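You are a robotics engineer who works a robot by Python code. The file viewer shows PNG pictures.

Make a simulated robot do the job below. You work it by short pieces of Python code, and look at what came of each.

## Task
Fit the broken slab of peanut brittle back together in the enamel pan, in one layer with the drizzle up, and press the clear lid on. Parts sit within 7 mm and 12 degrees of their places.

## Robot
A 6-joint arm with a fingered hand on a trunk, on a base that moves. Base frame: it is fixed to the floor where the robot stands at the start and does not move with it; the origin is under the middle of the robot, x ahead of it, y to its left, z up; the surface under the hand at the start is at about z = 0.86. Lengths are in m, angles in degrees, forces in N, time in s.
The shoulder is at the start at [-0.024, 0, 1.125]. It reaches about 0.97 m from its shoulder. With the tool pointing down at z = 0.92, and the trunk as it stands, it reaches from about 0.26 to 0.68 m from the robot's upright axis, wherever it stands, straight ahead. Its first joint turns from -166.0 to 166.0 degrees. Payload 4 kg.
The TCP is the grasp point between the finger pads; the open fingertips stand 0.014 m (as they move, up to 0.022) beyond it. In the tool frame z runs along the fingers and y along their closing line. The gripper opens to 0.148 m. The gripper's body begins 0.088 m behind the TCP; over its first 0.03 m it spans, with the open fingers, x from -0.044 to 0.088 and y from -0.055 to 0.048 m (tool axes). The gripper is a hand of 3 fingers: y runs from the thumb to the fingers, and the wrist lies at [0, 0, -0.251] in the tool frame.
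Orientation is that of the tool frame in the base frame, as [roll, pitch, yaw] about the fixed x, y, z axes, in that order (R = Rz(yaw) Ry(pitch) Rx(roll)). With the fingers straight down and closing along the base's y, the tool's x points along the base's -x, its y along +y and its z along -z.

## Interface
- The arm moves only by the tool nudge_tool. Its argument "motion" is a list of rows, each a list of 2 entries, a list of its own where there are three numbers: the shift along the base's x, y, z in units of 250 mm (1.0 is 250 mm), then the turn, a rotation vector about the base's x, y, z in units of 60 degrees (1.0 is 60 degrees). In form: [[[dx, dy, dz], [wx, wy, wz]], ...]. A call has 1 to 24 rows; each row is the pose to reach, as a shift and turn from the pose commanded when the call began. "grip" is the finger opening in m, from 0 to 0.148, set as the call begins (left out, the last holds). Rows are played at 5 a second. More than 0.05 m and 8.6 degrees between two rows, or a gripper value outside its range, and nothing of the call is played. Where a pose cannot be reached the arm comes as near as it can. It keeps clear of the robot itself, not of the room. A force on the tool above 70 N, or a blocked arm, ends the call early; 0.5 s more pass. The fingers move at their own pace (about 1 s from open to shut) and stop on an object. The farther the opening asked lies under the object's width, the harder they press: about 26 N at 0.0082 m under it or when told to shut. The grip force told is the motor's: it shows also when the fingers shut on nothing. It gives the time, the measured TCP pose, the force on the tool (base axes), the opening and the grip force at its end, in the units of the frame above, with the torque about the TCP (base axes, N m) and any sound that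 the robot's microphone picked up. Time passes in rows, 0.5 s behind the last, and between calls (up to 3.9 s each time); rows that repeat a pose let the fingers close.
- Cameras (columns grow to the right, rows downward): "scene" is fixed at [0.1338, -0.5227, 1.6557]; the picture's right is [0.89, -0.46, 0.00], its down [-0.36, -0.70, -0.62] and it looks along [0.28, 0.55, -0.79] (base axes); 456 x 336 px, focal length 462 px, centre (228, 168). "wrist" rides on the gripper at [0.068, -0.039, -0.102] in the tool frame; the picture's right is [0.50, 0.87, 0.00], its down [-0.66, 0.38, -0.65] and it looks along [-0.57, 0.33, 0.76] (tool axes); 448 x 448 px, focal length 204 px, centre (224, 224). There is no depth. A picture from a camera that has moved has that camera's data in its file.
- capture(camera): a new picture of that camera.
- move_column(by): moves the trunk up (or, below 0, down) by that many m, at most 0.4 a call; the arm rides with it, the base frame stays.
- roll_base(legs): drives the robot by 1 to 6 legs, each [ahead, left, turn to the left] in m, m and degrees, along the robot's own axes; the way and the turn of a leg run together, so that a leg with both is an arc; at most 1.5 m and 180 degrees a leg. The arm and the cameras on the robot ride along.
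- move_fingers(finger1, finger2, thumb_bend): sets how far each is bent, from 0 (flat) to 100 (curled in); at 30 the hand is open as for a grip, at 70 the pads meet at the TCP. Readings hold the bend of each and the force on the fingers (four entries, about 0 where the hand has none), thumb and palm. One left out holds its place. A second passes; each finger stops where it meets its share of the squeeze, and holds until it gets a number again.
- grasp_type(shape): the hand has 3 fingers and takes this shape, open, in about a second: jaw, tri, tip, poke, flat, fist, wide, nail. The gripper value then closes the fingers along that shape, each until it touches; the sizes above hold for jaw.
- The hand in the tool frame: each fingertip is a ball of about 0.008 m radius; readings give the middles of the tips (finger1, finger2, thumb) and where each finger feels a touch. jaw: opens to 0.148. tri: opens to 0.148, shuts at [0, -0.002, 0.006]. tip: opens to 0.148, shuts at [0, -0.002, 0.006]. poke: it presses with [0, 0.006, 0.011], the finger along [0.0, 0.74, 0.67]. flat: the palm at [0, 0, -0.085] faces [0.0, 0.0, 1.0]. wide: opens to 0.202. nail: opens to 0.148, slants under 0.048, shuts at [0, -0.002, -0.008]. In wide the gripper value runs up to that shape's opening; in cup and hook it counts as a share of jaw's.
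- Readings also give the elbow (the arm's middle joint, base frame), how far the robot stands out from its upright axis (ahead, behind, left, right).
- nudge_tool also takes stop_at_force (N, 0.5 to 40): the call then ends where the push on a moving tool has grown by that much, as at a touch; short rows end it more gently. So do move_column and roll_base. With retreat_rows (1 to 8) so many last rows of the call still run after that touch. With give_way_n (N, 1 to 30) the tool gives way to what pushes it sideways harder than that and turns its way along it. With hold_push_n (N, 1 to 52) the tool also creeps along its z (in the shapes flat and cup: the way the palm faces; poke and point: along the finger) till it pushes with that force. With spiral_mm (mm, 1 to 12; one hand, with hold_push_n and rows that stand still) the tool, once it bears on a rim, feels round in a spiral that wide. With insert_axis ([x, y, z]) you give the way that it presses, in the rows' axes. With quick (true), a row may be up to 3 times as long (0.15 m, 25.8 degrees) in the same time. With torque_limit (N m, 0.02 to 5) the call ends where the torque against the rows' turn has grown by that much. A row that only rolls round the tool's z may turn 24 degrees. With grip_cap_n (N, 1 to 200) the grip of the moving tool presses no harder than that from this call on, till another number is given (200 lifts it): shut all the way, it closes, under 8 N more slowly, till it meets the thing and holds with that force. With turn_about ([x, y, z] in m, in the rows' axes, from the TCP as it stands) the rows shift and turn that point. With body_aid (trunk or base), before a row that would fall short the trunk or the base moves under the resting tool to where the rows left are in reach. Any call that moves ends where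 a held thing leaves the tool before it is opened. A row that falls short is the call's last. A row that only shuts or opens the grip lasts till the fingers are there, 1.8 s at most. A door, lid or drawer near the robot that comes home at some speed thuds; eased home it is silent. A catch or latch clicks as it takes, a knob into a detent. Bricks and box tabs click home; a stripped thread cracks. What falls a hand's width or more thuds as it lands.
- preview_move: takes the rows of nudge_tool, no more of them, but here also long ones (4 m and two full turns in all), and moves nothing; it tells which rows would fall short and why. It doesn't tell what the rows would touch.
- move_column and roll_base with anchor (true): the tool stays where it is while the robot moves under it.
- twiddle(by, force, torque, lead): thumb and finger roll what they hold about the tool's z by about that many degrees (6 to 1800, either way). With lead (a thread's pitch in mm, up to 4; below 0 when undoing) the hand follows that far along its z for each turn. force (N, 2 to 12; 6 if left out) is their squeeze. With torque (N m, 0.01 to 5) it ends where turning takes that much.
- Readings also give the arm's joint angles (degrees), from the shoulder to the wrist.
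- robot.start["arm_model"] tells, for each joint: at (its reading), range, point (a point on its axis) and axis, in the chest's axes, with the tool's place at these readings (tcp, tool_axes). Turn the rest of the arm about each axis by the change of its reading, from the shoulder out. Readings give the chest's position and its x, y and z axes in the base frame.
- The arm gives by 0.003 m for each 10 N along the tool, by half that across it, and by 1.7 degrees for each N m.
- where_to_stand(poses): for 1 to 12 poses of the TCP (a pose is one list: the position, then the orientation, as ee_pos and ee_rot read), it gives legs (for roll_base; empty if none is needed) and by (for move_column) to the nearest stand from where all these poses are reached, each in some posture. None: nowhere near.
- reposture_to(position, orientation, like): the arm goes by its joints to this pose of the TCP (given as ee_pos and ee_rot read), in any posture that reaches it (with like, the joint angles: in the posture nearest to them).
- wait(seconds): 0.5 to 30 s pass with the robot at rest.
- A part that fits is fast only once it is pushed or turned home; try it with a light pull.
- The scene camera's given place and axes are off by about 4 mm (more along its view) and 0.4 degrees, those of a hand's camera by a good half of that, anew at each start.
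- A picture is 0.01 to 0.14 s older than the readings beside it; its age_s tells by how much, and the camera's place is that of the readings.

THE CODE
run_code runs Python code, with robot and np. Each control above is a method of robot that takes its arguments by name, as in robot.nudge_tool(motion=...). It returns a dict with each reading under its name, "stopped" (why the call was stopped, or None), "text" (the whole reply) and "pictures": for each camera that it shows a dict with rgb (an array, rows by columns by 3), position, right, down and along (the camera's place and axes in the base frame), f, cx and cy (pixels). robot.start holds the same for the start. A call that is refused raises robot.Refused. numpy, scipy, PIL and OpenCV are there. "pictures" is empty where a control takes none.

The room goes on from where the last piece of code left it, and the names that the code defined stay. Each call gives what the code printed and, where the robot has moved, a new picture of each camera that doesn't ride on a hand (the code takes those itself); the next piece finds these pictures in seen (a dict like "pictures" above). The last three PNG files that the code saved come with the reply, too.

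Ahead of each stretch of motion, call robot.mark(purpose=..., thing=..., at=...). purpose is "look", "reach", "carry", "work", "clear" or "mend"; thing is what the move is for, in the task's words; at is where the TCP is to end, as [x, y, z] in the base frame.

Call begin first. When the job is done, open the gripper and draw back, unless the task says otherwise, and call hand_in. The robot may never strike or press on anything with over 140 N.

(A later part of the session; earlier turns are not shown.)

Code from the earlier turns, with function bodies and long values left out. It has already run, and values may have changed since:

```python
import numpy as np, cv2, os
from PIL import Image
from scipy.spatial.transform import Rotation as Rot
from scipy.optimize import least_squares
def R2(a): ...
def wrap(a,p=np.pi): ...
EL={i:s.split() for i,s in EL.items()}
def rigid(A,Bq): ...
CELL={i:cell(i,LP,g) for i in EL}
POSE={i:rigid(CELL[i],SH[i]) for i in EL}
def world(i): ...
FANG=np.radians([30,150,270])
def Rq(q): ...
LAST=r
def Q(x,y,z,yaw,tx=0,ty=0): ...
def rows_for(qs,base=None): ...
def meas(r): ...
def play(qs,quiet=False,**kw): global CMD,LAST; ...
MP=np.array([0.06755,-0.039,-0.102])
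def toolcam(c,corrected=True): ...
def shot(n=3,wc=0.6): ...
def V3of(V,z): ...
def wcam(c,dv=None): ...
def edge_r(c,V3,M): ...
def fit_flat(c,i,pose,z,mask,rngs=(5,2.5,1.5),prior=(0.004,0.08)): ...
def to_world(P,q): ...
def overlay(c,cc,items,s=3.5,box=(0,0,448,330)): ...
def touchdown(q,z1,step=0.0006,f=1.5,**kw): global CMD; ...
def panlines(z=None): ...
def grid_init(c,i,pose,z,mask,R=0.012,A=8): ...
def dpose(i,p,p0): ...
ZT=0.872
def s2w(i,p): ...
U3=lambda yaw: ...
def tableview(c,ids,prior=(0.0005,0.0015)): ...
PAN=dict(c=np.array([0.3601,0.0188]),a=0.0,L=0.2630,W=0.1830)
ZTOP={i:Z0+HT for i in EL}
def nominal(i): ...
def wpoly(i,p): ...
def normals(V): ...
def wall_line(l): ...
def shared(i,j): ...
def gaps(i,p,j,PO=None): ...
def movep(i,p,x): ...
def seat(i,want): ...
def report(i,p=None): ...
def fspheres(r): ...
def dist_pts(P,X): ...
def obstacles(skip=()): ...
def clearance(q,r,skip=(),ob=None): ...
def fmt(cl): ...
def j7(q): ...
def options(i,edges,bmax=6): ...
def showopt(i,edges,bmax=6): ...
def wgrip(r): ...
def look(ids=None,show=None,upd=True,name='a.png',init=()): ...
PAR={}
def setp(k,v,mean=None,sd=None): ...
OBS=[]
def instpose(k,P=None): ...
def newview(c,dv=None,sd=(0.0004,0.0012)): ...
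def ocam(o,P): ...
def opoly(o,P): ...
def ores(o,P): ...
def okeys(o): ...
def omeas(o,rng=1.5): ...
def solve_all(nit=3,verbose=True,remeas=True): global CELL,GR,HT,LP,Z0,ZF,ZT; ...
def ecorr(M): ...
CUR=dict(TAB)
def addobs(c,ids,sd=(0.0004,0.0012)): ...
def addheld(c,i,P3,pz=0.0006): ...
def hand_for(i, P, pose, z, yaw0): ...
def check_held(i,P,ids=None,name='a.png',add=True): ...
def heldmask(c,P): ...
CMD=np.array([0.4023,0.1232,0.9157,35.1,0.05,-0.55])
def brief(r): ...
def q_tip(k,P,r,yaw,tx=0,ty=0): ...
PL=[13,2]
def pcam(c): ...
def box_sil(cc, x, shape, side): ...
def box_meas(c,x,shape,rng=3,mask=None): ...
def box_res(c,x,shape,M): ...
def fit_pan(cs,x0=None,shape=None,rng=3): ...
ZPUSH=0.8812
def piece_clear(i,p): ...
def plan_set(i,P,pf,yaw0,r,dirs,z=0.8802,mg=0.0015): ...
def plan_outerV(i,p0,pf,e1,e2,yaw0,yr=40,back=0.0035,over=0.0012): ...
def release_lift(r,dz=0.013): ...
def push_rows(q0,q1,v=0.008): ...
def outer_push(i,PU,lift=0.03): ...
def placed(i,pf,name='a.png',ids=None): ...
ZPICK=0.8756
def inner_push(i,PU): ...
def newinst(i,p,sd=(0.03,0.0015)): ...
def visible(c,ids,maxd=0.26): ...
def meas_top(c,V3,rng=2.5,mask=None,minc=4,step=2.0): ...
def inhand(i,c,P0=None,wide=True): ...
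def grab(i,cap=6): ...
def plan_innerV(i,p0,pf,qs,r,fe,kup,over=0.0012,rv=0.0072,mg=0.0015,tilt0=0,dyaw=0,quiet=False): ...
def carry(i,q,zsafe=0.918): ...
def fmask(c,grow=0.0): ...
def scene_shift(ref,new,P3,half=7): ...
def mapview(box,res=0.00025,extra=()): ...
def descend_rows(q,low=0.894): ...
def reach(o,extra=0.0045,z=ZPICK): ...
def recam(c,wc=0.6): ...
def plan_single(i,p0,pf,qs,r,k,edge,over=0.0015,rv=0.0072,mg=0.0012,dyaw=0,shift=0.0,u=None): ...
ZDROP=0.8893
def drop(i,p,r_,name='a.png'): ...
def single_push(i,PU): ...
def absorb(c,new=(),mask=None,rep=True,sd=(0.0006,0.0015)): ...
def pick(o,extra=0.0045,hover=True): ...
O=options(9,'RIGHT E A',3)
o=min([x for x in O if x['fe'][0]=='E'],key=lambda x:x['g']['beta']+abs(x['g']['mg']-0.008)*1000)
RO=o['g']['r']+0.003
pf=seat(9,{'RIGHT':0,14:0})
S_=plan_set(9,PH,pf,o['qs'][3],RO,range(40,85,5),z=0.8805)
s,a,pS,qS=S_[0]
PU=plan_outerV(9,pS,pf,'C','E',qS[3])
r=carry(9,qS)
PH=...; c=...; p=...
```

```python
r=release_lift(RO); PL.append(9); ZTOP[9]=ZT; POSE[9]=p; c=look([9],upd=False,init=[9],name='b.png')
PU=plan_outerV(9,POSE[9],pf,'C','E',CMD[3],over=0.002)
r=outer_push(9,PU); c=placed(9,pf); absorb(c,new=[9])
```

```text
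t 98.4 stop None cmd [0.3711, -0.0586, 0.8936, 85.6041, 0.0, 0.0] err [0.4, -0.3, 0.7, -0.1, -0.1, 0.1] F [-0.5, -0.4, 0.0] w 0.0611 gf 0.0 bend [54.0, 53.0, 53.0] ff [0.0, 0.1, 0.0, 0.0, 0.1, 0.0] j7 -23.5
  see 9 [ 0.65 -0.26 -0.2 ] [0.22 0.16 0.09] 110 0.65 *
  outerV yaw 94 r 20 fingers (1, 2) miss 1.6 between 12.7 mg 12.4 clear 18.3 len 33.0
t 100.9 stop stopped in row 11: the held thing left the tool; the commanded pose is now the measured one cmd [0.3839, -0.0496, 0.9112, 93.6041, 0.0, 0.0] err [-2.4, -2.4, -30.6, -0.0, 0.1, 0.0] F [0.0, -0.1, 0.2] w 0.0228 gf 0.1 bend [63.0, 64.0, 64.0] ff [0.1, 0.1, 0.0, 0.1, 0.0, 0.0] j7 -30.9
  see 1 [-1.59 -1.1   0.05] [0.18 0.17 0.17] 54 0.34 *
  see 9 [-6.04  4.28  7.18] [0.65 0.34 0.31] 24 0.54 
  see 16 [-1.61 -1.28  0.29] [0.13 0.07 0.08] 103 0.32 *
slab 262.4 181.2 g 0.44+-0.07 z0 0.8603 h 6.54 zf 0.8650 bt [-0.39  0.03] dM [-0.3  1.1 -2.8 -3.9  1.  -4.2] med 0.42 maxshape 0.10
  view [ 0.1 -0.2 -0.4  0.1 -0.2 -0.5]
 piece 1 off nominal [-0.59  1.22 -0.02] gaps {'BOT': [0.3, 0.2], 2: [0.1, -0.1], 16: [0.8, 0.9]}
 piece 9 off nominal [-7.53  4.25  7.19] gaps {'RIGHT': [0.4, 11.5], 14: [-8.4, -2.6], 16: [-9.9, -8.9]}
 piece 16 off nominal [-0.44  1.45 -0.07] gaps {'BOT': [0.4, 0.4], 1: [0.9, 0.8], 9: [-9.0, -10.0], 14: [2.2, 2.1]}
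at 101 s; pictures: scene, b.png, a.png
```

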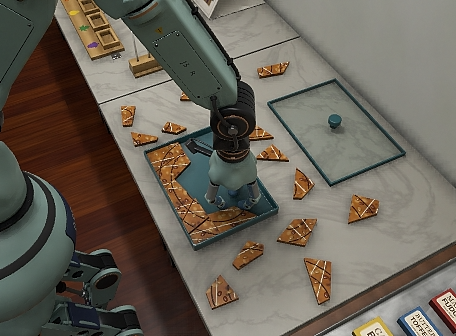

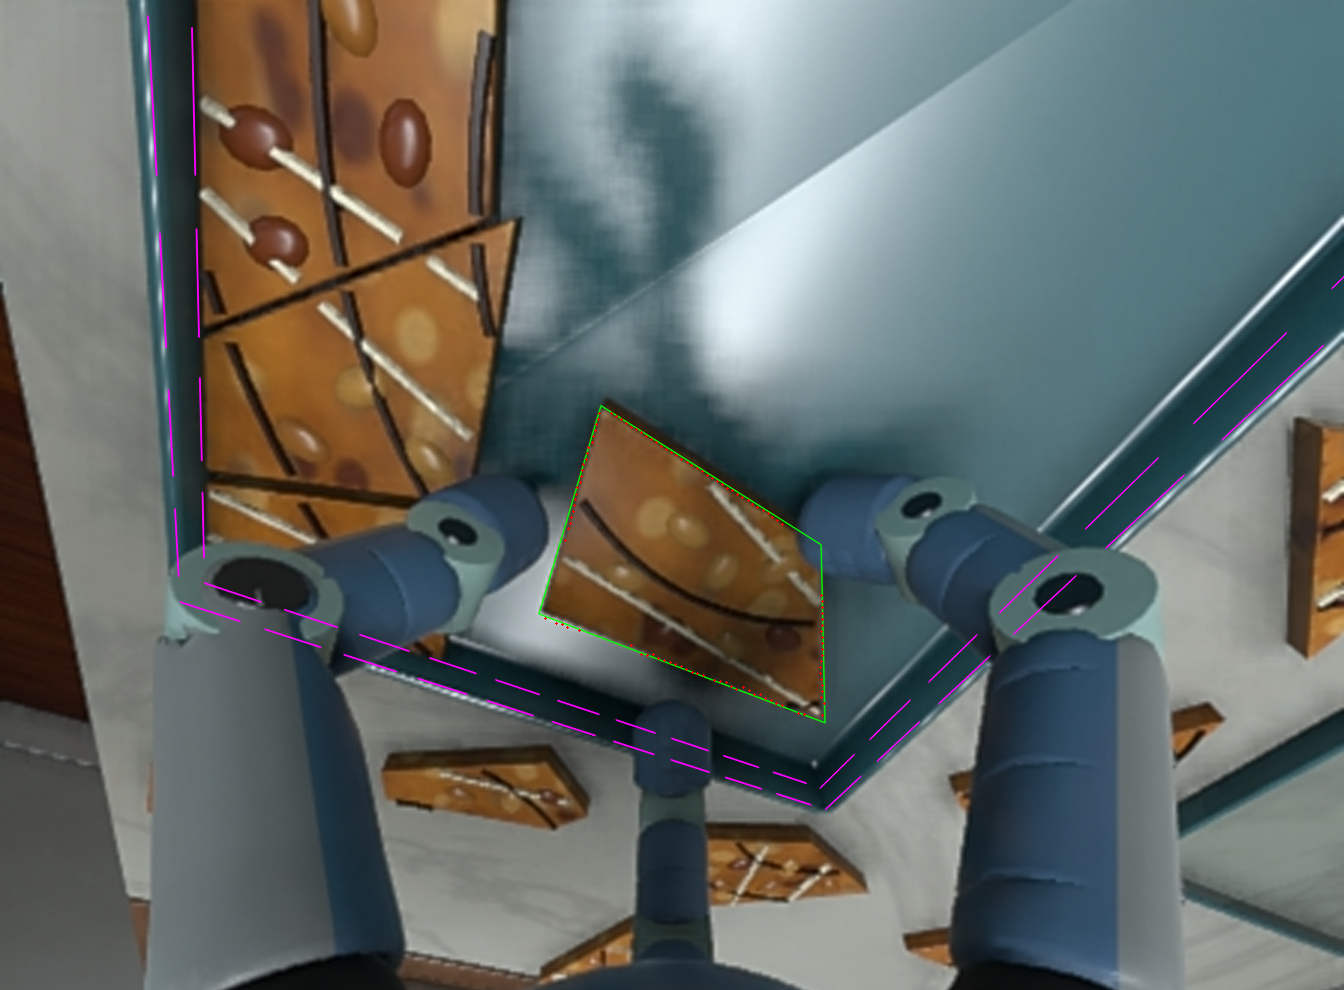

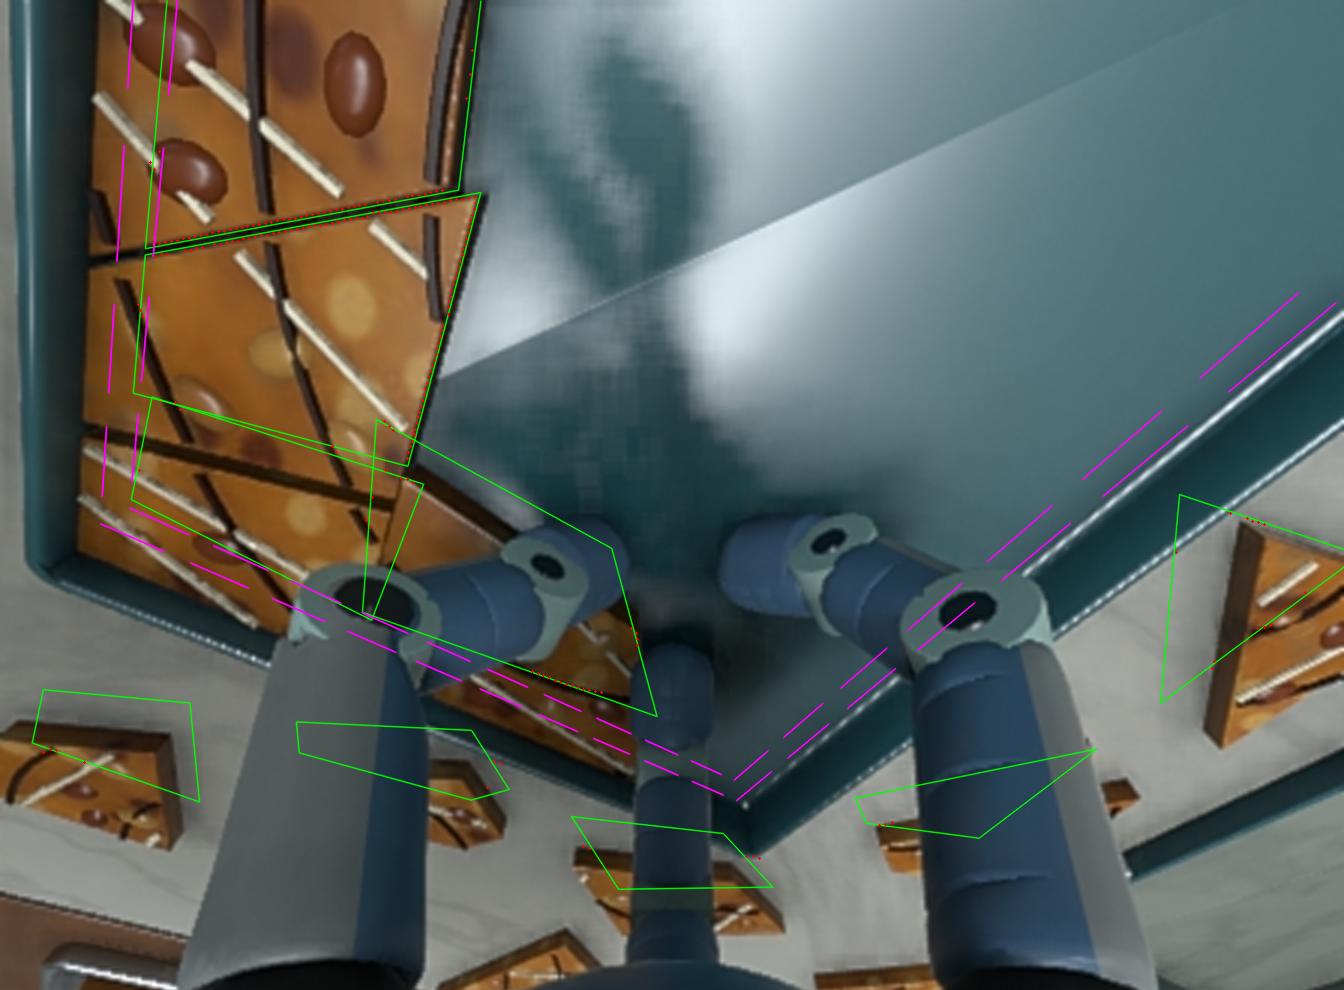

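```python
OBS[:]=[x for x in OBS if x['c'] is not c]; CUR[9]=None; POSE[9]=pf; solve_all(4)
def fit_view_top(c,ids,prior=(0.002,0.004),mask=None,rngs=(5,3,1.5)):
    m=fmask(c,-0.0005) if mask is None else mask; d=np.zeros(6)
    for rg in rngs:
        cc=wcam(c,d*1e-3); Ms={j:meas_top(cc,V3of(world(j),ZTOP[j]),rg,m) for j in ids}; Ms={j:M[M[:,1]>-1.0] for j,M in Ms.items() if len(M)}
        def f(d):
            cc=wcam(c,d*1e-3); return np.concatenate([edge_r(cc,V3of(world(j),ZTOP[j]),M) for j,M in Ms.items() if len(M)]+[2*d*1e-3/np.repeat(prior,3)])
        r_=least_squares(f,d,loss='cauchy' if rg<4 else 'soft_l1'); d=r_.x
    sd=2*np.sqrt(np.diag(np.linalg.inv(r_.jac.T@r_.jac)))
    return d*1e-3,sd.round(2),round(float(np.median(np.abs(r_.fun))),2)
def resync(ids,prior=(0.001,0.002)):
    global CMD
    CMD=meas(LAST); c=shot(3,0.0); d,sd,med=fit_view_top(c,ids,prior); print('  resync',(d*1e3).round(2),sd,med)
    Rn=Rot.from_rotvec(d[3:])*c['tR']; pn=c['pos']+d[:3]-Rn.apply(MP)
    CMD=meas(dict(ee_pos=pn,ee_rot=Rn.as_euler('xyz',degrees=True))); print('  CMD',CMD.round(4)); return shot(3)
c=resync([1,16,14,11,10,7,4,5])
c=look(None,upd=False,init=[9]); report(9)
```

```text
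slab 262.5 181.3 g 0.45+-0.08 z0 0.8603 h 6.54 zf 0.8650 bt [-0.39  0.02] dM [-0.2  1.1 -2.8 -3.8  1.  -4.3] med 0.42 maxshape 0.10
  resync [-0.35 -0.56  0.23  2.67 -0.33 -0.87] [0.15 0.16 0.13 1.15 0.87 0.77] 0.5
  CMD [ 3.81700e-01 -5.24000e-02  8.81100e-01  9.35677e+01  2.47600e-01
 -4.70000e-03]
  see 4 [ 0.48 -0.35 -0.11] [0.24 0.21 0.15] 65 0.39 *
  see 7 [ 0.38 -0.19 -0.07] [0.66 0.68 0.41] 28 0.53 
  see 9 [-0.22 -0.01 -0.55] [0.22 0.22 0.11] 53 0.28 *
  see 10 [ 0.91 -1.25  0.18] [1.66 0.55 0.69] 17 0.31 
  see 11 [ 0.28 -0.24  0.38] [1.35 0.59 0.32] 50 0.89 
  see 14 [ 0.11 -0.11  0.21] [0.25 0.11 0.08] 93 0.41 *
  see 16 [0.07 0.2  0.14] [0.09 0.05 0.06] 172 0.38 *
 piece 9 off nominal [-1.86 -0.08 -0.57] gaps {'RIGHT': [0.4, -0.4], 14: [0.0, -0.5], 16: [-0.3, -0.3]}
at 101 s; pictures: a.png
```

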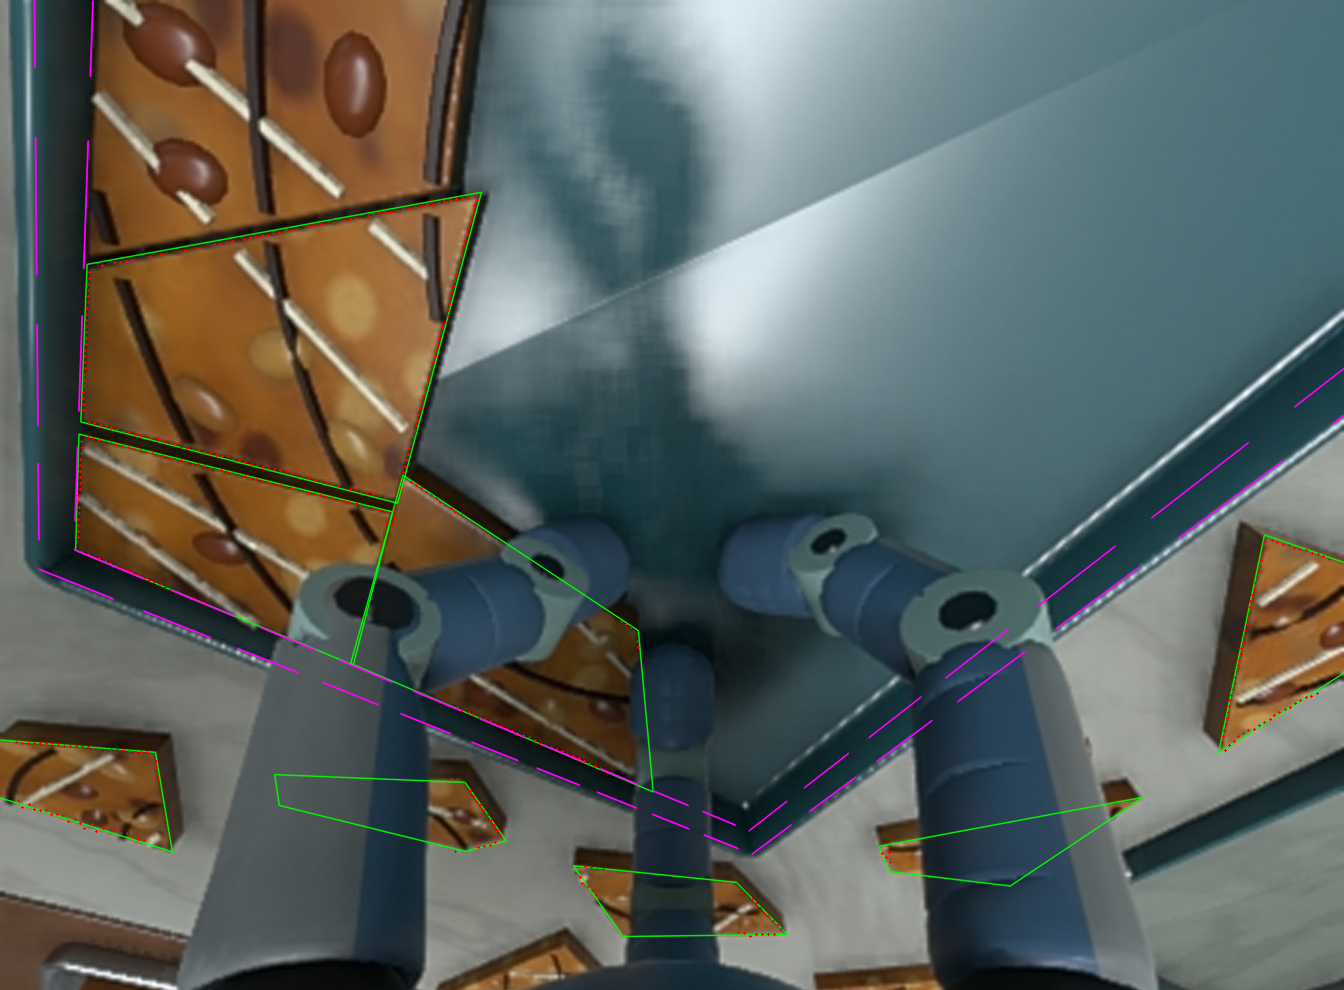

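```python
CMD[3:]=[93.6,0.1,0.0]; c=shot(3); absorb(c,new=[9])
_play=play
def play(qs,quiet=False,**kw):
    global CMD
    r=_play(qs,quiet,**kw)
    if r['stopped'] and 'measured' in r['stopped']: CMD=meas(r); raise RuntimeError('stopped: '+r['stopped'])
    return r
robot.mark(purpose='clear',thing='brittle piece 9',at=[0.385,-0.048,0.9])
q=CMD.copy(); q[4]=0
r=play([q+[0.002,0.003,0.002,0,0,0],q+[0.003,0.004,0.011,0,0,0],q+[0.003,0.004,0.024,0,0,0]])
O=options(6,'TOP F C',1); o=min([x for x in O if x['fe'][0]=='TOP'],key=lambda x:x['g']['beta']); print(o['fe'],o['qp'],o['g']['beta'])
PH=pick(o,hover=False)
```

```text
slab 262.4 181.2 g 0.45+-0.07 z0 0.8603 h 6.54 zf 0.8650 bt [-0.39  0.01] dM [-0.3  1.1 -2.9 -3.9  1.1 -4.3] med 0.42 maxshape 0.24
  view [-0.   0.1 -0.   0.1  0.  -0.2]
 piece 1 off nominal [-0.63  1.19  0.01] gaps {'BOT': [0.2, 0.2], 2: [0.1, -0.0], 16: [0.6, 0.7]}
 piece 9 off nominal [-1.89  0.03 -0.43] gaps {'RIGHT': [0.5, -0.1], 14: [-0.1, -0.5], 16: [-0.3, -0.4]}
 piece 14 off nominal [-0.68  0.07  0.07] gaps {'BOT': [0.1, 0.2], 'RIGHT': [0.3, 0.3], 9: [-0.5, -0.1], 16: [2.3, 2.4]}
 piece 16 off nominal [-0.53  1.64 -0.04] gaps {'BOT': [0.3, 0.3], 1: [0.7, 0.6], 9: [-0.4, -0.3], 14: [2.4, 2.3]}
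t 101.8 stop None cmd [0.3847, -0.0484, 0.9051, 93.6, 0.0, 0.0] err [-0.2, -0.1, 0.8, -0.0, 0.1, -0.1] F [0.1, -0.1, 0.0] w 0.0228 gf 0.0 bend [63.0, 64.0, 64.0] ff [0.0, 0.1, 0.0, 0.0, 0.1, 0.1] j7 -29.6
['TOP', 'C', 'F'] [ 0.61024271 -0.18224067  0.8756     59.79746586  0.          0.        ] 14.99999999999997
t 104.3 stop None cmd [0.6102, -0.1822, 0.8756, 59.7975, 0.0, 0.0] err [-0.5, -0.7, 0.6, 0.2, 0.2, -0.1] F [0.4, -1.1, 0.4] w 0.0528 gf 0.1 bend [55.0, 55.0, 56.0] ff [0.0, 0.0, 0.1, 0.1, 0.0, 0.0] j7 4.0
  see 6 [ 0.64 -1.02 -0.37] [0.22 0.1  0.1 ] 114 0.48 *
  see 7 [ 0.4  -0.62  0.05] [0.25 0.14 0.12] 71 0.34 *
  see 8 [ 0.36 -0.65  1.28] [1.03 0.57 0.4 ] 29 0.45 
slab 262.4 181.3 g 0.44+-0.07 z0 0.8603 h 6.56 zf 0.8650 bt [-0.39  0.01] dM [-0.3  1.1 -2.9 -3.9  1.2 -4.4] med 0.42 maxshape 0.18
  view [-0.3  0.4 -0.2  0.6  0.5  0.3]
t 105.5 stop None cmd [0.6102, -0.1822, 0.8756, 59.7975, 0.0, 0.0] err [-0.4, -0.7, 0.9, 0.2, 0.2, -0.1] F [0.3, -0.4, 0.3] w 0.0438 gf 5.9 bend [58.0, 58.0, 59.0] ff [5.6, 5.7, 0.1, 0.0, 5.1, 0.0] j7 4.0
    touch: [[0.0229, 0.0138, 0.0062], [-0.0221, 0.0129, 0.006], [-0.0015, -0.0236, 0.0067]]
[[0.0275, 0.015, 0.0062], [-0.0271, 0.0167, 0.0062], [0.001, -0.0287, 0.0051]]
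  in hand 6 [ 0.57 -0.9   0.48 -0.01  0.02 -0.79] 80 0.45 z [8.5 8.5 8.5 8.5]
at 106 s; pictures: scene, a.png, b.png
```

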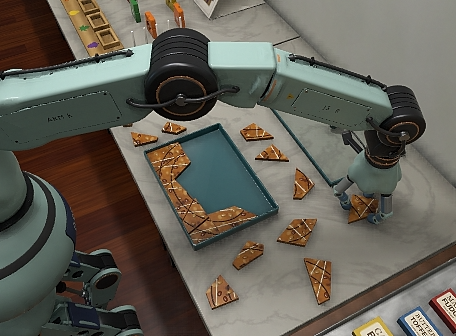

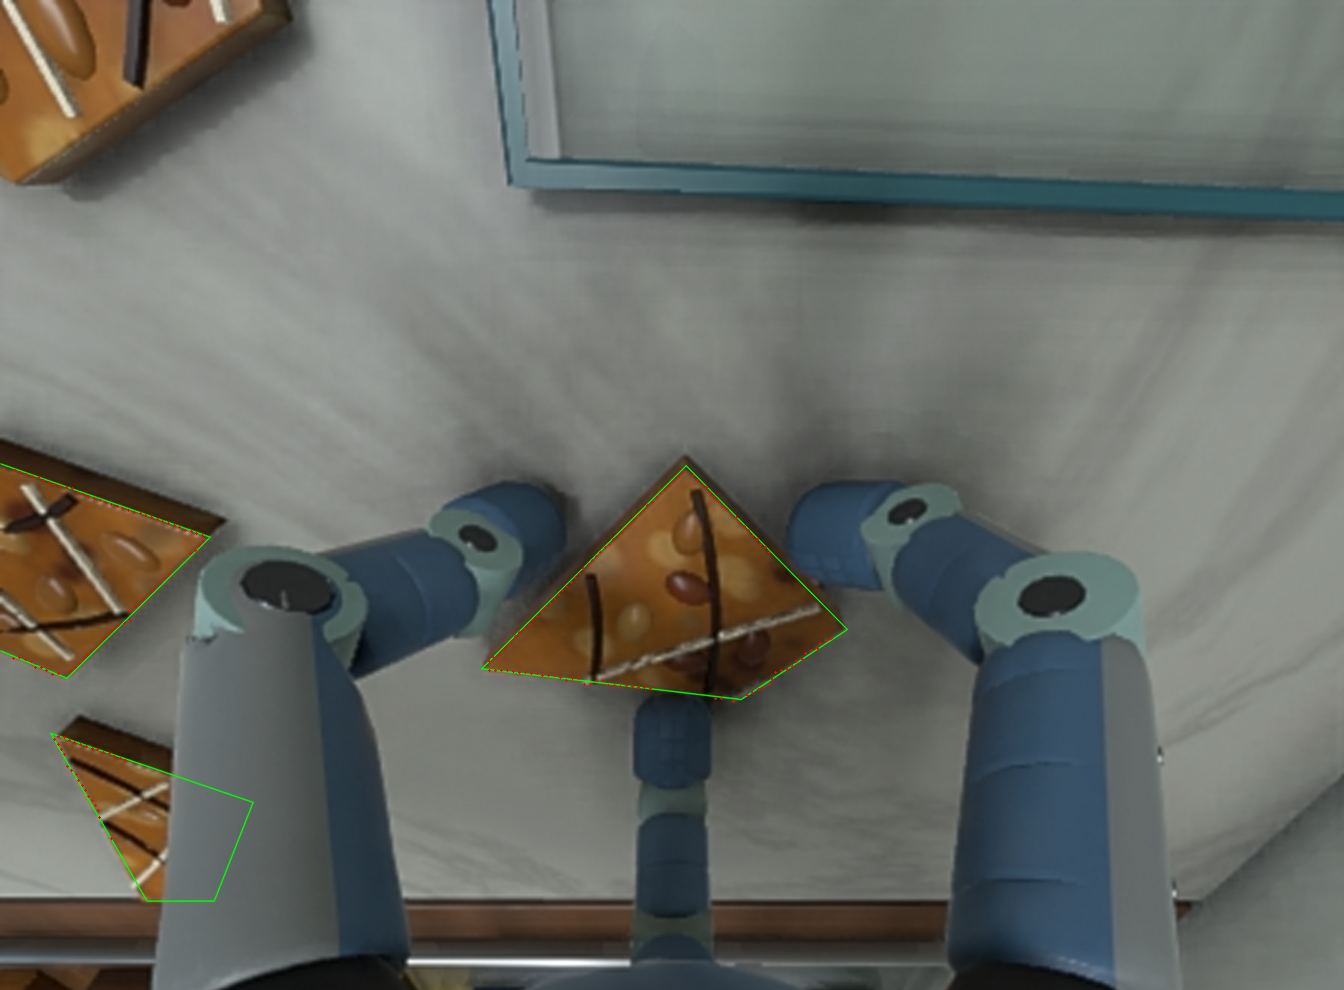

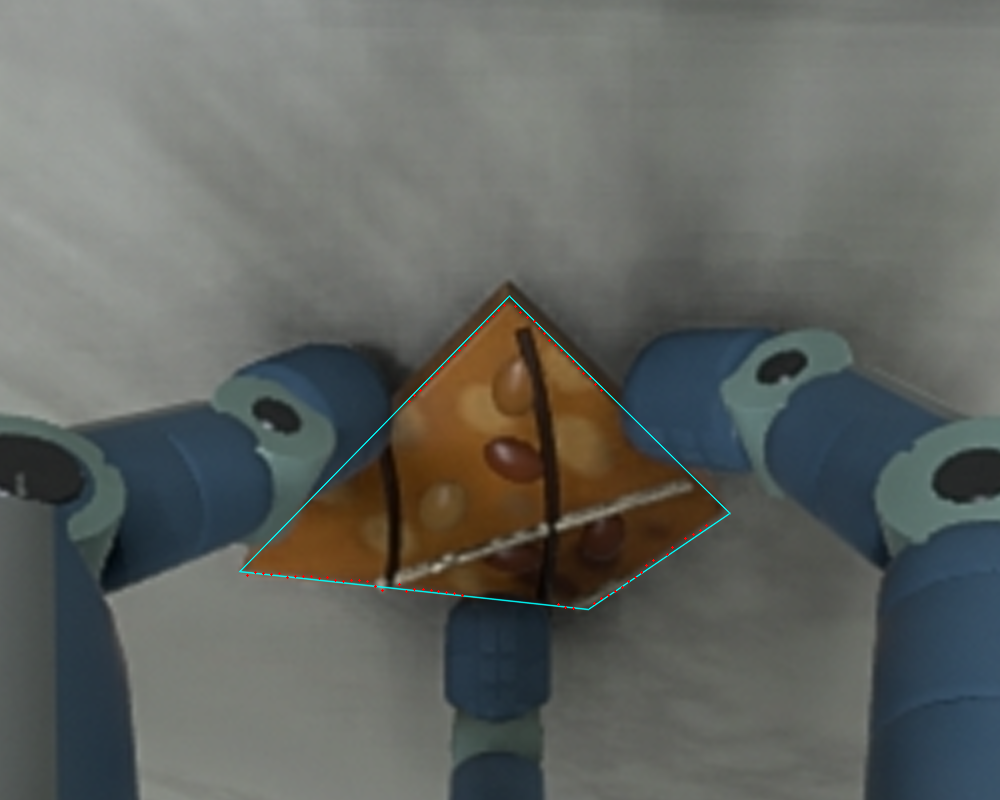

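```python
RO=o['g']['r']+0.003
pf=seat(6,{'RIGHT':0,'TOP':0}); report(6,pf)
pd=seat(6,{'TOP':3,9:3.2}); report(6,pd)
q=hand_for(6,PH,pd,0.8962,o['qs'][3]); print(q,fmt(clearance(q,RO,skip=[6])))
PU=plan_single(6,pd,pf,q,RO,2,'F')
print(robot.preview_move(motion=rows_for([q]+PU['rows']))['text'].split('\n')[0])
r=carry(6,q,zsafe=0.92)
c,PH,p=check_held(6,PH,add=False)
```

```text
piece 6 off nominal [ 0.78 -0.22 -0.  ] gaps {'RIGHT': [0.0, 0.0], 'TOP': [0.0, 0.0], 9: [2.9, 3.3]}
 piece 6 off nominal [-2.2   4.02 -0.18] gaps {'RIGHT': [4.3, 4.2], 'TOP': [3.1, 2.9], 9: [3.1, 3.3]}
[ 0.42334742 -0.07509426  0.8962     14.34382188  0.          0.        ] [(1.0, 'TOP'), (7.2, 'RIGHT'), (28.4, 'TOP')]
  single tilt 19 angle to normal 34 slide 10.6 len 5.2 [(2.9, 'TOP'), (3.9, 'RIGHT'), (21.1, 9)]
every row is in reach
t 108.0 stop None cmd [0.4233, -0.0751, 0.8962, 14.3438, 0.0, 0.0] err [-0.7, 0.8, 0.7, -0.0, 0.2, 0.0] F [0.1, 0.2, 2.0] w 0.0439 gf 5.9 bend [58.0, 57.0, 59.0] ff [7.4, 6.6, 0.0, 0.0, 4.3, 0.0] j7 49.1
    touch: [[0.0219, 0.0142, 0.0064], [-0.0224, 0.0133, 0.0066], [-0.0008, -0.0215, 0.0066]]
  in hand 6 [-0.24  0.41 -0.07 -0.01  0.15  0.57] 64 0.49 z [8.3 8.5 8.5 8.4]
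  see 1 [ 0.2   1.93 -0.05] [0.78 0.24 1.24] 52 0.21
  see 14 [ 0.49 -1.85 -0.12] [0.96 0.64 0.31] 20 0.42
  see 9 [ 0.25 -1.26 -0.25] [1.02 0.57 0.3 ] 32 0.49
 piece 6 off nominal [-2.24  3.65 -0.78] gaps {'RIGHT': [3.9, 3.5], 'TOP': [3.4, 2.7], 9: [3.2, 2.9]}
at 108 s; pictures: scene, a.png
```

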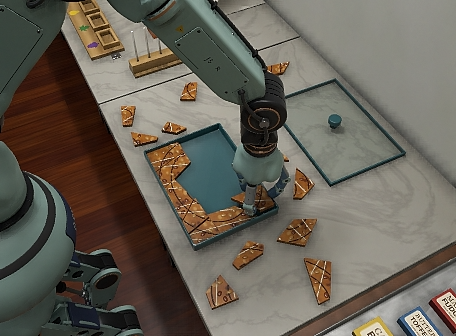

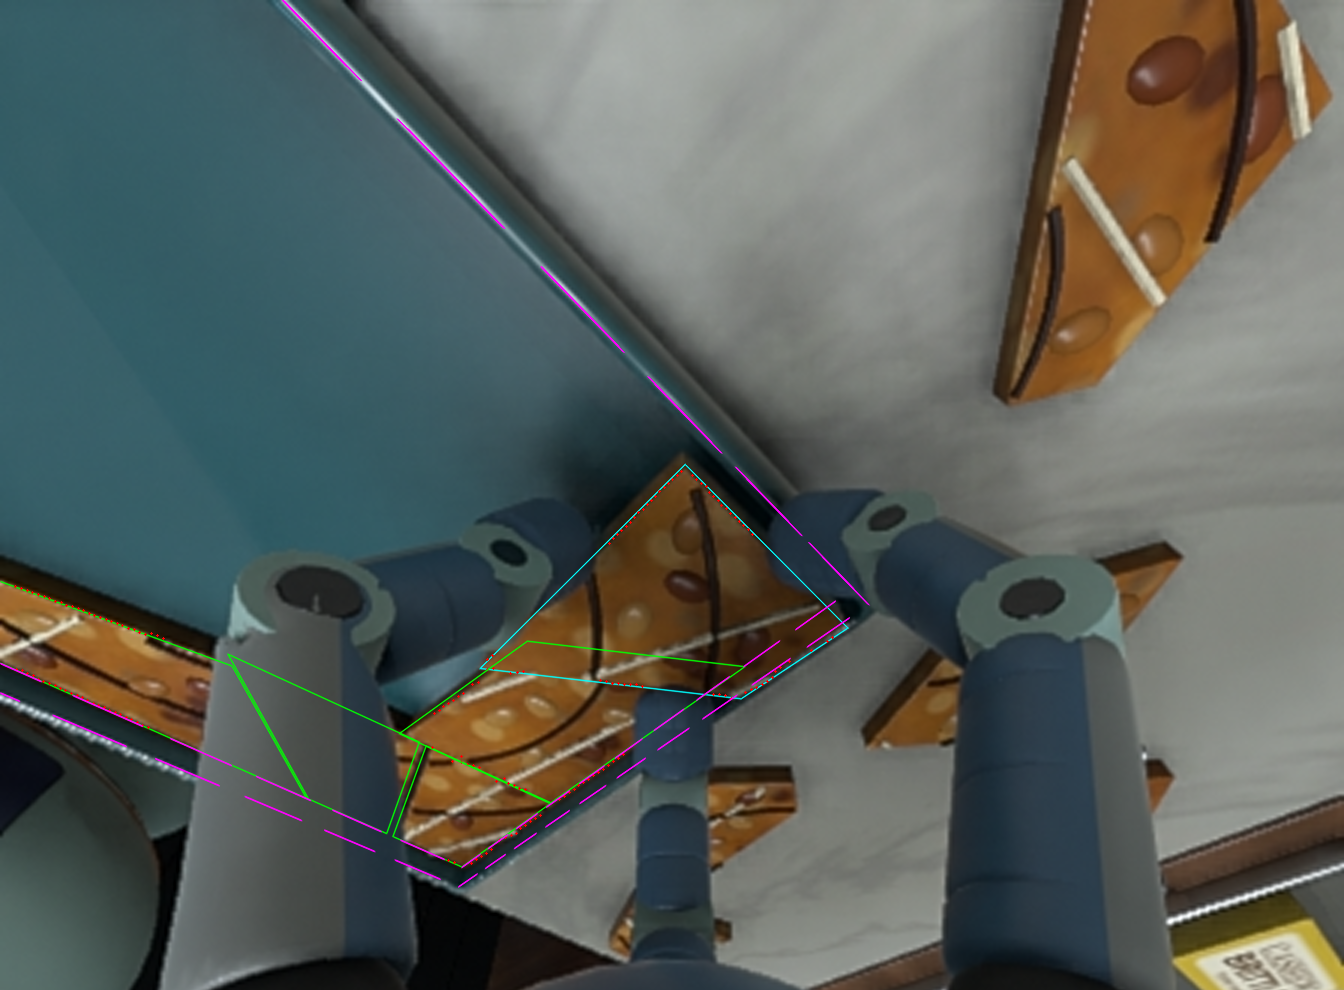

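```python
d,sd,med=fit_view_top(c,[1,9,14,16,5,7,10],mask=heldmask(c,PH),prior=(0.001,0.002)); print((d*1e3).round(2),sd,med)
def held_world(c,P,d):
    R=Rot.from_rotvec(d[3:]); return R.apply(c['tR'].apply(P)+c['tp']-c['pos'])+c['pos']+d[:3]
Pw=held_world(c,PH,d); p=rigid(CELL[6],Pw[:,:2]); report(6,p); print(Pw[:,2])
```

```text
[ 1.19  0.01  0.2   5.19  5.6  -6.11] [0.45 0.29 0.2  1.63 2.18 1.5 ] 0.54
 piece 6 off nominal [-2.01  4.59 -1.13] gaps {'RIGHT': [4.9, 4.3], 'TOP': [3.4, 2.3], 9: [4.2, 3.5]}
[0.88839712 0.88865242 0.8881736  0.88805302]
at 108 s; pictures: none, as the robot has not moved
```

```python
ZRIM=0.881; CMD[4]+=0.2; CMD[5]+=0.05
def drop(i,p,r_,name='a.png',dz=0.0):
    q=CMD.copy(); q[2]=max(q[2]+dz,ZDROP); q[4:]=0; r=play([q],grip=wgrip(r_))
    if i not in PL: PL.append(i)
    ZTOP[i]=ZT; c=shot(3); cc=wcam(c); m=fmask(c,-0.0005)
    p1=grid_init(cc,i,p,ZT,m,R=0.004,A=6); p1,inf=fit_flat(cc,i,p1,ZT,m,rngs=(3,2,1.5)); POSE[i]=p1; CUR[i]=None
    print('  landed',dpose(i,p1,p),inf['sd'],inf['n'],inf['med']); report(i)
    Image.fromarray(overlay(c,cc,[(V3of(world(j),ZT),(0,255,0),inf['M'] if j==i else None) for j in PL]+panlines(),3)).save(name); return c
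c=drop(6,p,RO,dz=0.0008)
PU=plan_single(6,POSE[6],pf,CMD.copy(),RO,2,'F')
```

```text
t 108.6 stop None cmd [0.4233, -0.0751, 0.897, 14.3438, 0.0, 0.0] err [-0.5, -0.3, 1.7, -0.0, 0.2, 0.0] F [-0.6, -0.2, 0.3] w 0.0485 gf 0.1 bend [56.0, 56.0, 58.0] ff [0.3, 0.1, 0.1, 0.1, 0.0, 0.1] j7 49.1
  landed [-0.65 -2.28 -0.89] [0.4  0.24 0.14] 67 0.33
 piece 6 off nominal [-2.67  2.31 -2.02] gaps {'RIGHT': [2.7, 1.6], 'TOP': [4.5, 2.6], 9: [3.0, 1.3]}
  single tilt 18 angle to normal 54 slide 26.9 len 4.3 [(11.4, 'TOP'), (2.9, 'RIGHT'), (9.3, 9)]
at 109 s; pictures: scene, a.png
```

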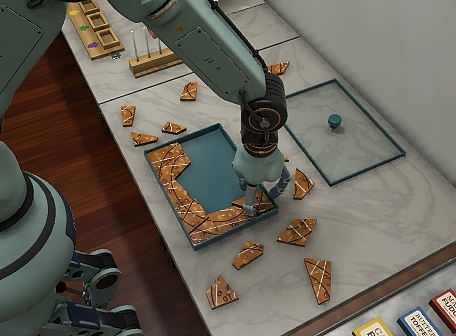

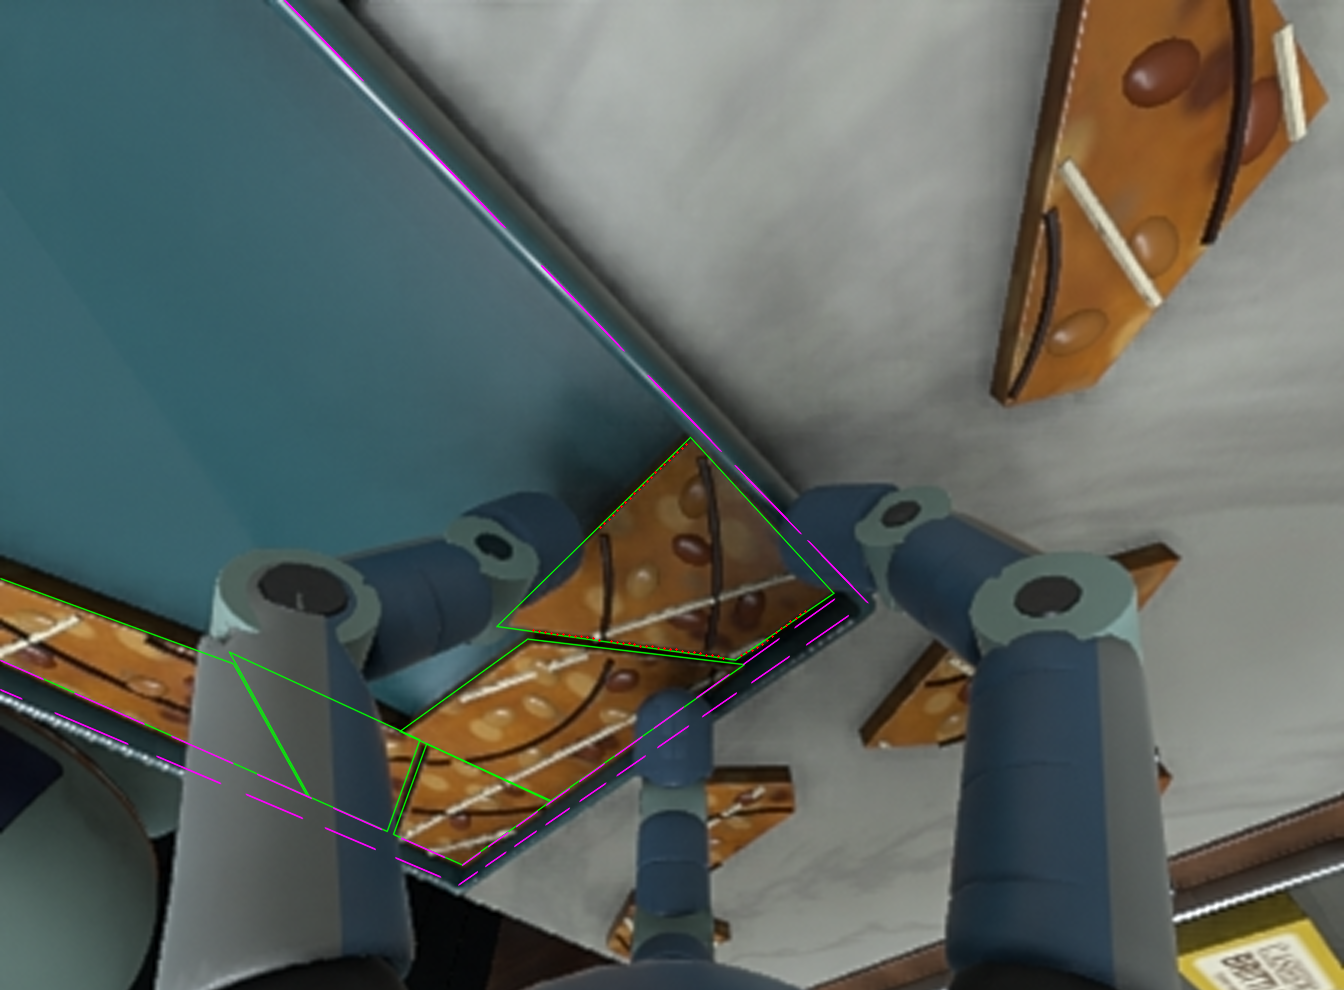

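```python
im=mapview((0.24,0.50,-0.15,0.18),extra=[(CMD,RO,(255,0,0))])
Image.fromarray(im).save('m.png')
c=look(upd=False)
for i in PL: report(i)
```

```text
  see 1 [-1.24  3.04 -0.01] [0.79 0.24 1.19] 49 0.15 
  see 5 [-0.74 -1.35  0.27] [0.18 0.15 0.15] 143 0.53 *
  see 6 [-0.01  0.02 -0.01] [0.41 0.25 0.15] 67 0.42 *
  see 7 [-1.2  -1.61  0.48] [0.61 0.49 0.31] 28 0.6 *
  see 9 [ 0.19 -1.34  0.09] [0.29 0.24 0.17] 77 0.49 *
  see 10 [-1.31 -0.96 -0.63] [1.58 0.48 0.43] 24 0.49 
  see 14 [-0.64 -2.1   0.08] [1.17 0.87 0.33] 20 0.53 
 piece 13 off nominal [-0.4  -0.18 -0.21] gaps {'LEFT': [0.6, 0.3], 'BOT': [0.5, 0.3], 2: [0.6, -0.1]}
 piece 2 off nominal [-0.43  0.45  0.24] gaps {'BOT': [0.3, 0.5], 1: [-0.0, 0.1], 13: [-0.1, 0.6]}
 piece 1 off nominal [-0.59  1.17  0.02] gaps {'BOT': [0.2, 0.2], 2: [0.1, -0.0], 16: [0.6, 0.7]}
 piece 14 off nominal [-0.64  0.03  0.1 ] gaps {'BOT': [0.1, 0.2], 'RIGHT': [0.2, 0.3], 9: [-0.5, -0.1], 16: [2.3, 2.4]}
 piece 16 off nominal [-0.49  1.61 -0.04] gaps {'BOT': [0.3, 0.3], 1: [0.7, 0.6], 9: [-0.4, -0.3], 14: [2.4, 2.3]}
 piece 9 off nominal [-1.85 -0.06 -0.45] gaps {'RIGHT': [0.4, -0.3], 6: [1.2, 2.9], 14: [-0.1, -0.5], 16: [-0.3, -0.4]}
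 piece 6 off nominal [-2.67  2.31 -2.02] gaps {'RIGHT': [2.7, 1.6], 'TOP': [4.5, 2.6], 9: [3.0, 1.3]}
at 109 s; pictures: m.png, a.png
```

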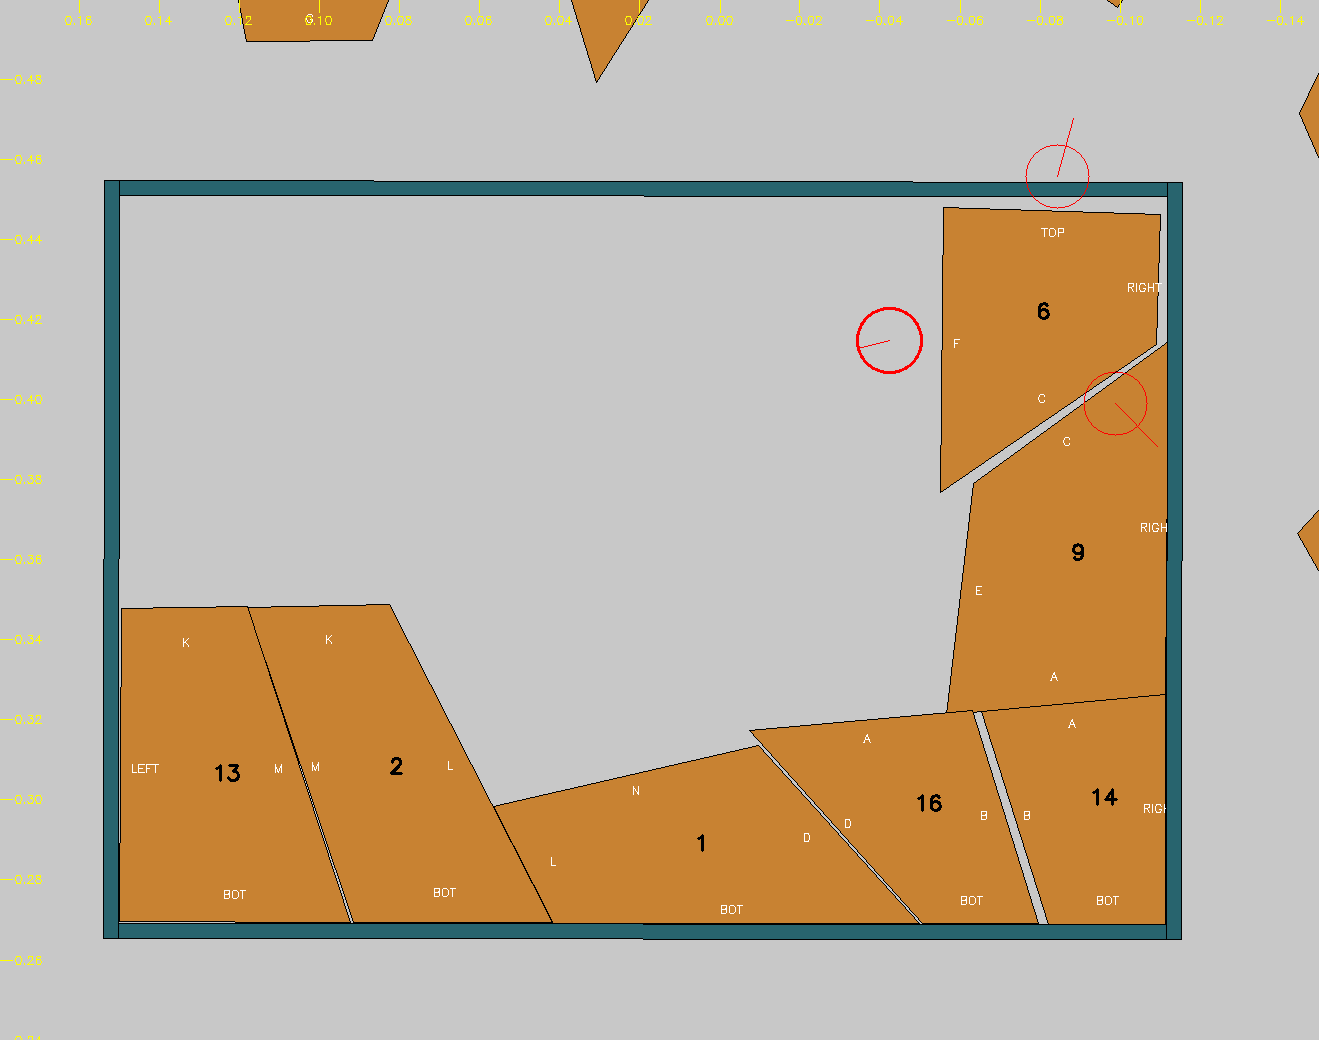

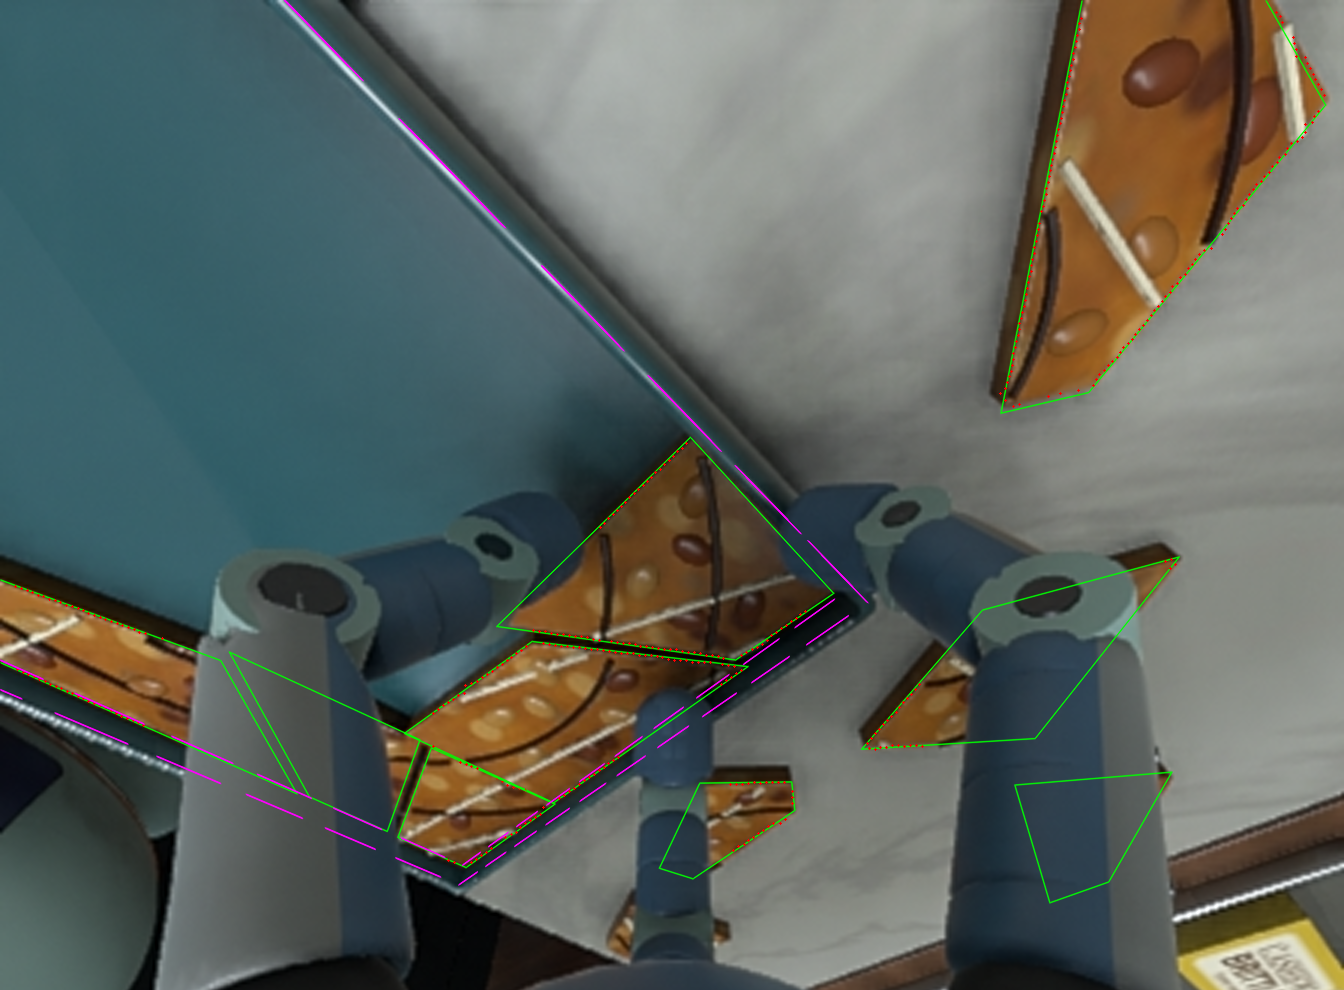

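```python
def plan_poly(i,p0,qs,r,k,edge,cp_near,offs,rv=0.0072,mg=0.0012,dyaw=0,tmin=8,back=0.0022):
    V=wpoly(i,p0); N=normals(V); e=EL[i].index(edge); n=N[e]; t_=np.array([-n[1],n[0]])
    cp=V[e]+t_*((np.array(cp_near)-V[e])@t_); tipc=cp+n*rv
    yaw=qs[3]+dyaw; mt=np.array([r*np.cos(FANG[k]),r*np.sin(FANG[k]),0.006]); t0=qs[:3]+Rq(qs).apply(mt); tip0=t0[:2]; m0=tipc+n*back
    ms=[tipc+np.array(o_) for o_ in offs]; m1=ms[-1]
    ob=obstacles([i]); ob2=ob+[('self0',V,ZT),('self',V+np.array(offs[-1]),ZT)]
    def qq(m,t,z=ZPUSH-0.0058,yw=yaw):
        uk=-U3(yw)[k]; q=Q(0,0,0,yw,uk[1]*t,-uk[0]*t); q[:3]=np.r_[m,z]-Rq(q).apply(mt); return q
    def clr(t,ob): 
        C=[clearance(qq(m,t),r,ob=ob) for m in [m0,tipc]+ms]; return [min((c_[j] for c_ in C),key=lambda x:x[0]) for j in range(3)]
    for t in np.arange(tmin,36,1.0):
        cl=clr(t,ob2)
        if min(cl[j][0] for j in range(3) if j!=k)>mg+0.001: break
    print('  poly tilt %.0f slide %.1f'%(t,(m0-tip0)@t_*1e3),fmt(clr(t,ob)))
    nr=max(2,int(np.ceil(np.hypot(t,dyaw)/7.5))); z0=t0[2]; z1=ZPUSH-0.0058
    rows=[qq(tip0+(m0-tip0)*min(1,1.5*j/nr),t*j/nr,z0+(z1-z0)*j/nr,qs[3]+dyaw*j/nr) for j in range(1,nr+1)]
    rows+=[qq(tipc,t)]+[qq(m,t) for m in ms]+[qq(m1,t)]
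    rows+=[qq(m1+n*0.003,t,z1+0.001),qq(m1+n*0.004,t,z1+0.010),qq(m1+n*0.004,t*0.6,z1+0.022),qq(m1+n*0.004,t*0.2,z1+0.030)]
    return dict(rows=rows,r=r,at=qq(m1,t))
PU=plan_poly(6,POSE[6],CMD,RO,2,'F',(0.409,-0.055),[(0.0008,-0.0017),(0.0016,-0.0031),(0.003,-0.0035),(0.0045,-0.0035)])
for q in PU['rows']: print(q.round(4),fmt(clearance(q,RO)))
```

```text
poly tilt 20 slide 5.8 [(2.8, 'TOP'), (4.5, 'RIGHT'), (23.7, 9)]
[ 0.4202 -0.076   0.8957 14.3438 -6.4588 -1.6516] [(1.7, 'TOP'), (6.6, 'RIGHT'), (9.1, 6)]
[  0.4169  -0.0765   0.8942  14.3438 -12.9177  -3.3032] [(2.4, 'TOP'), (6.5, 'RIGHT'), (4.0, 6)]
[  0.4165  -0.0747   0.8926  14.3438 -19.3765  -4.9548] [(2.9, 'TOP'), (8.0, 'RIGHT'), (1.2, 6)]
[  0.4165  -0.0769   0.8926  14.3438 -19.3765  -4.9548] [(2.9, 'TOP'), (6.5, 'RIGHT'), (-0.8, 6)]
[  0.4173  -0.0786   0.8926  14.3438 -19.3765  -4.9548] [(2.8, 'TOP'), (5.4, 'RIGHT'), (-2.3, 6)]
[  0.4181  -0.08     0.8926  14.3438 -19.3765  -4.9548] [(2.8, 'TOP'), (4.7, 'RIGHT'), (-3.4, 6)]
[  0.4195  -0.0804   0.8926  14.3438 -19.3765  -4.9548] [(2.8, 'TOP'), (4.5, 'RIGHT'), (-3.6, 6)]
[  0.421   -0.0804   0.8926  14.3438 -19.3765  -4.9548] [(2.8, 'TOP'), (4.5, 'RIGHT'), (-3.6, 6)]
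[  0.421   -0.0804   0.8926  14.3438 -19.3765  -4.9548] [(2.8, 'TOP'), (4.5, 'RIGHT'), (-3.6, 6)]
[  0.421   -0.0774   0.8936  14.3438 -19.3765  -4.9548] [(3.8, 'TOP'), (6.9, 'RIGHT'), (-0.7, 6)]
[  0.421   -0.0764   0.9026  14.3438 -19.3765  -4.9548] [(12.8, 'TOP'), (15.2, 'RIGHT'), (6.9, 6)]
[  0.4215  -0.0785   0.9103  14.3438 -11.6259  -2.9729] [(18.0, 'TOP'), (19.3, 'RIGHT'), (18.0, 6)]
[ 0.4219 -0.0799  0.9137 14.3438 -3.8753 -0.991 ] [(18.9, 'TOP'), (20.0, 'RIGHT'), (25.7, 6)]
at 109 s; pictures: none, as the robot has not moved
```

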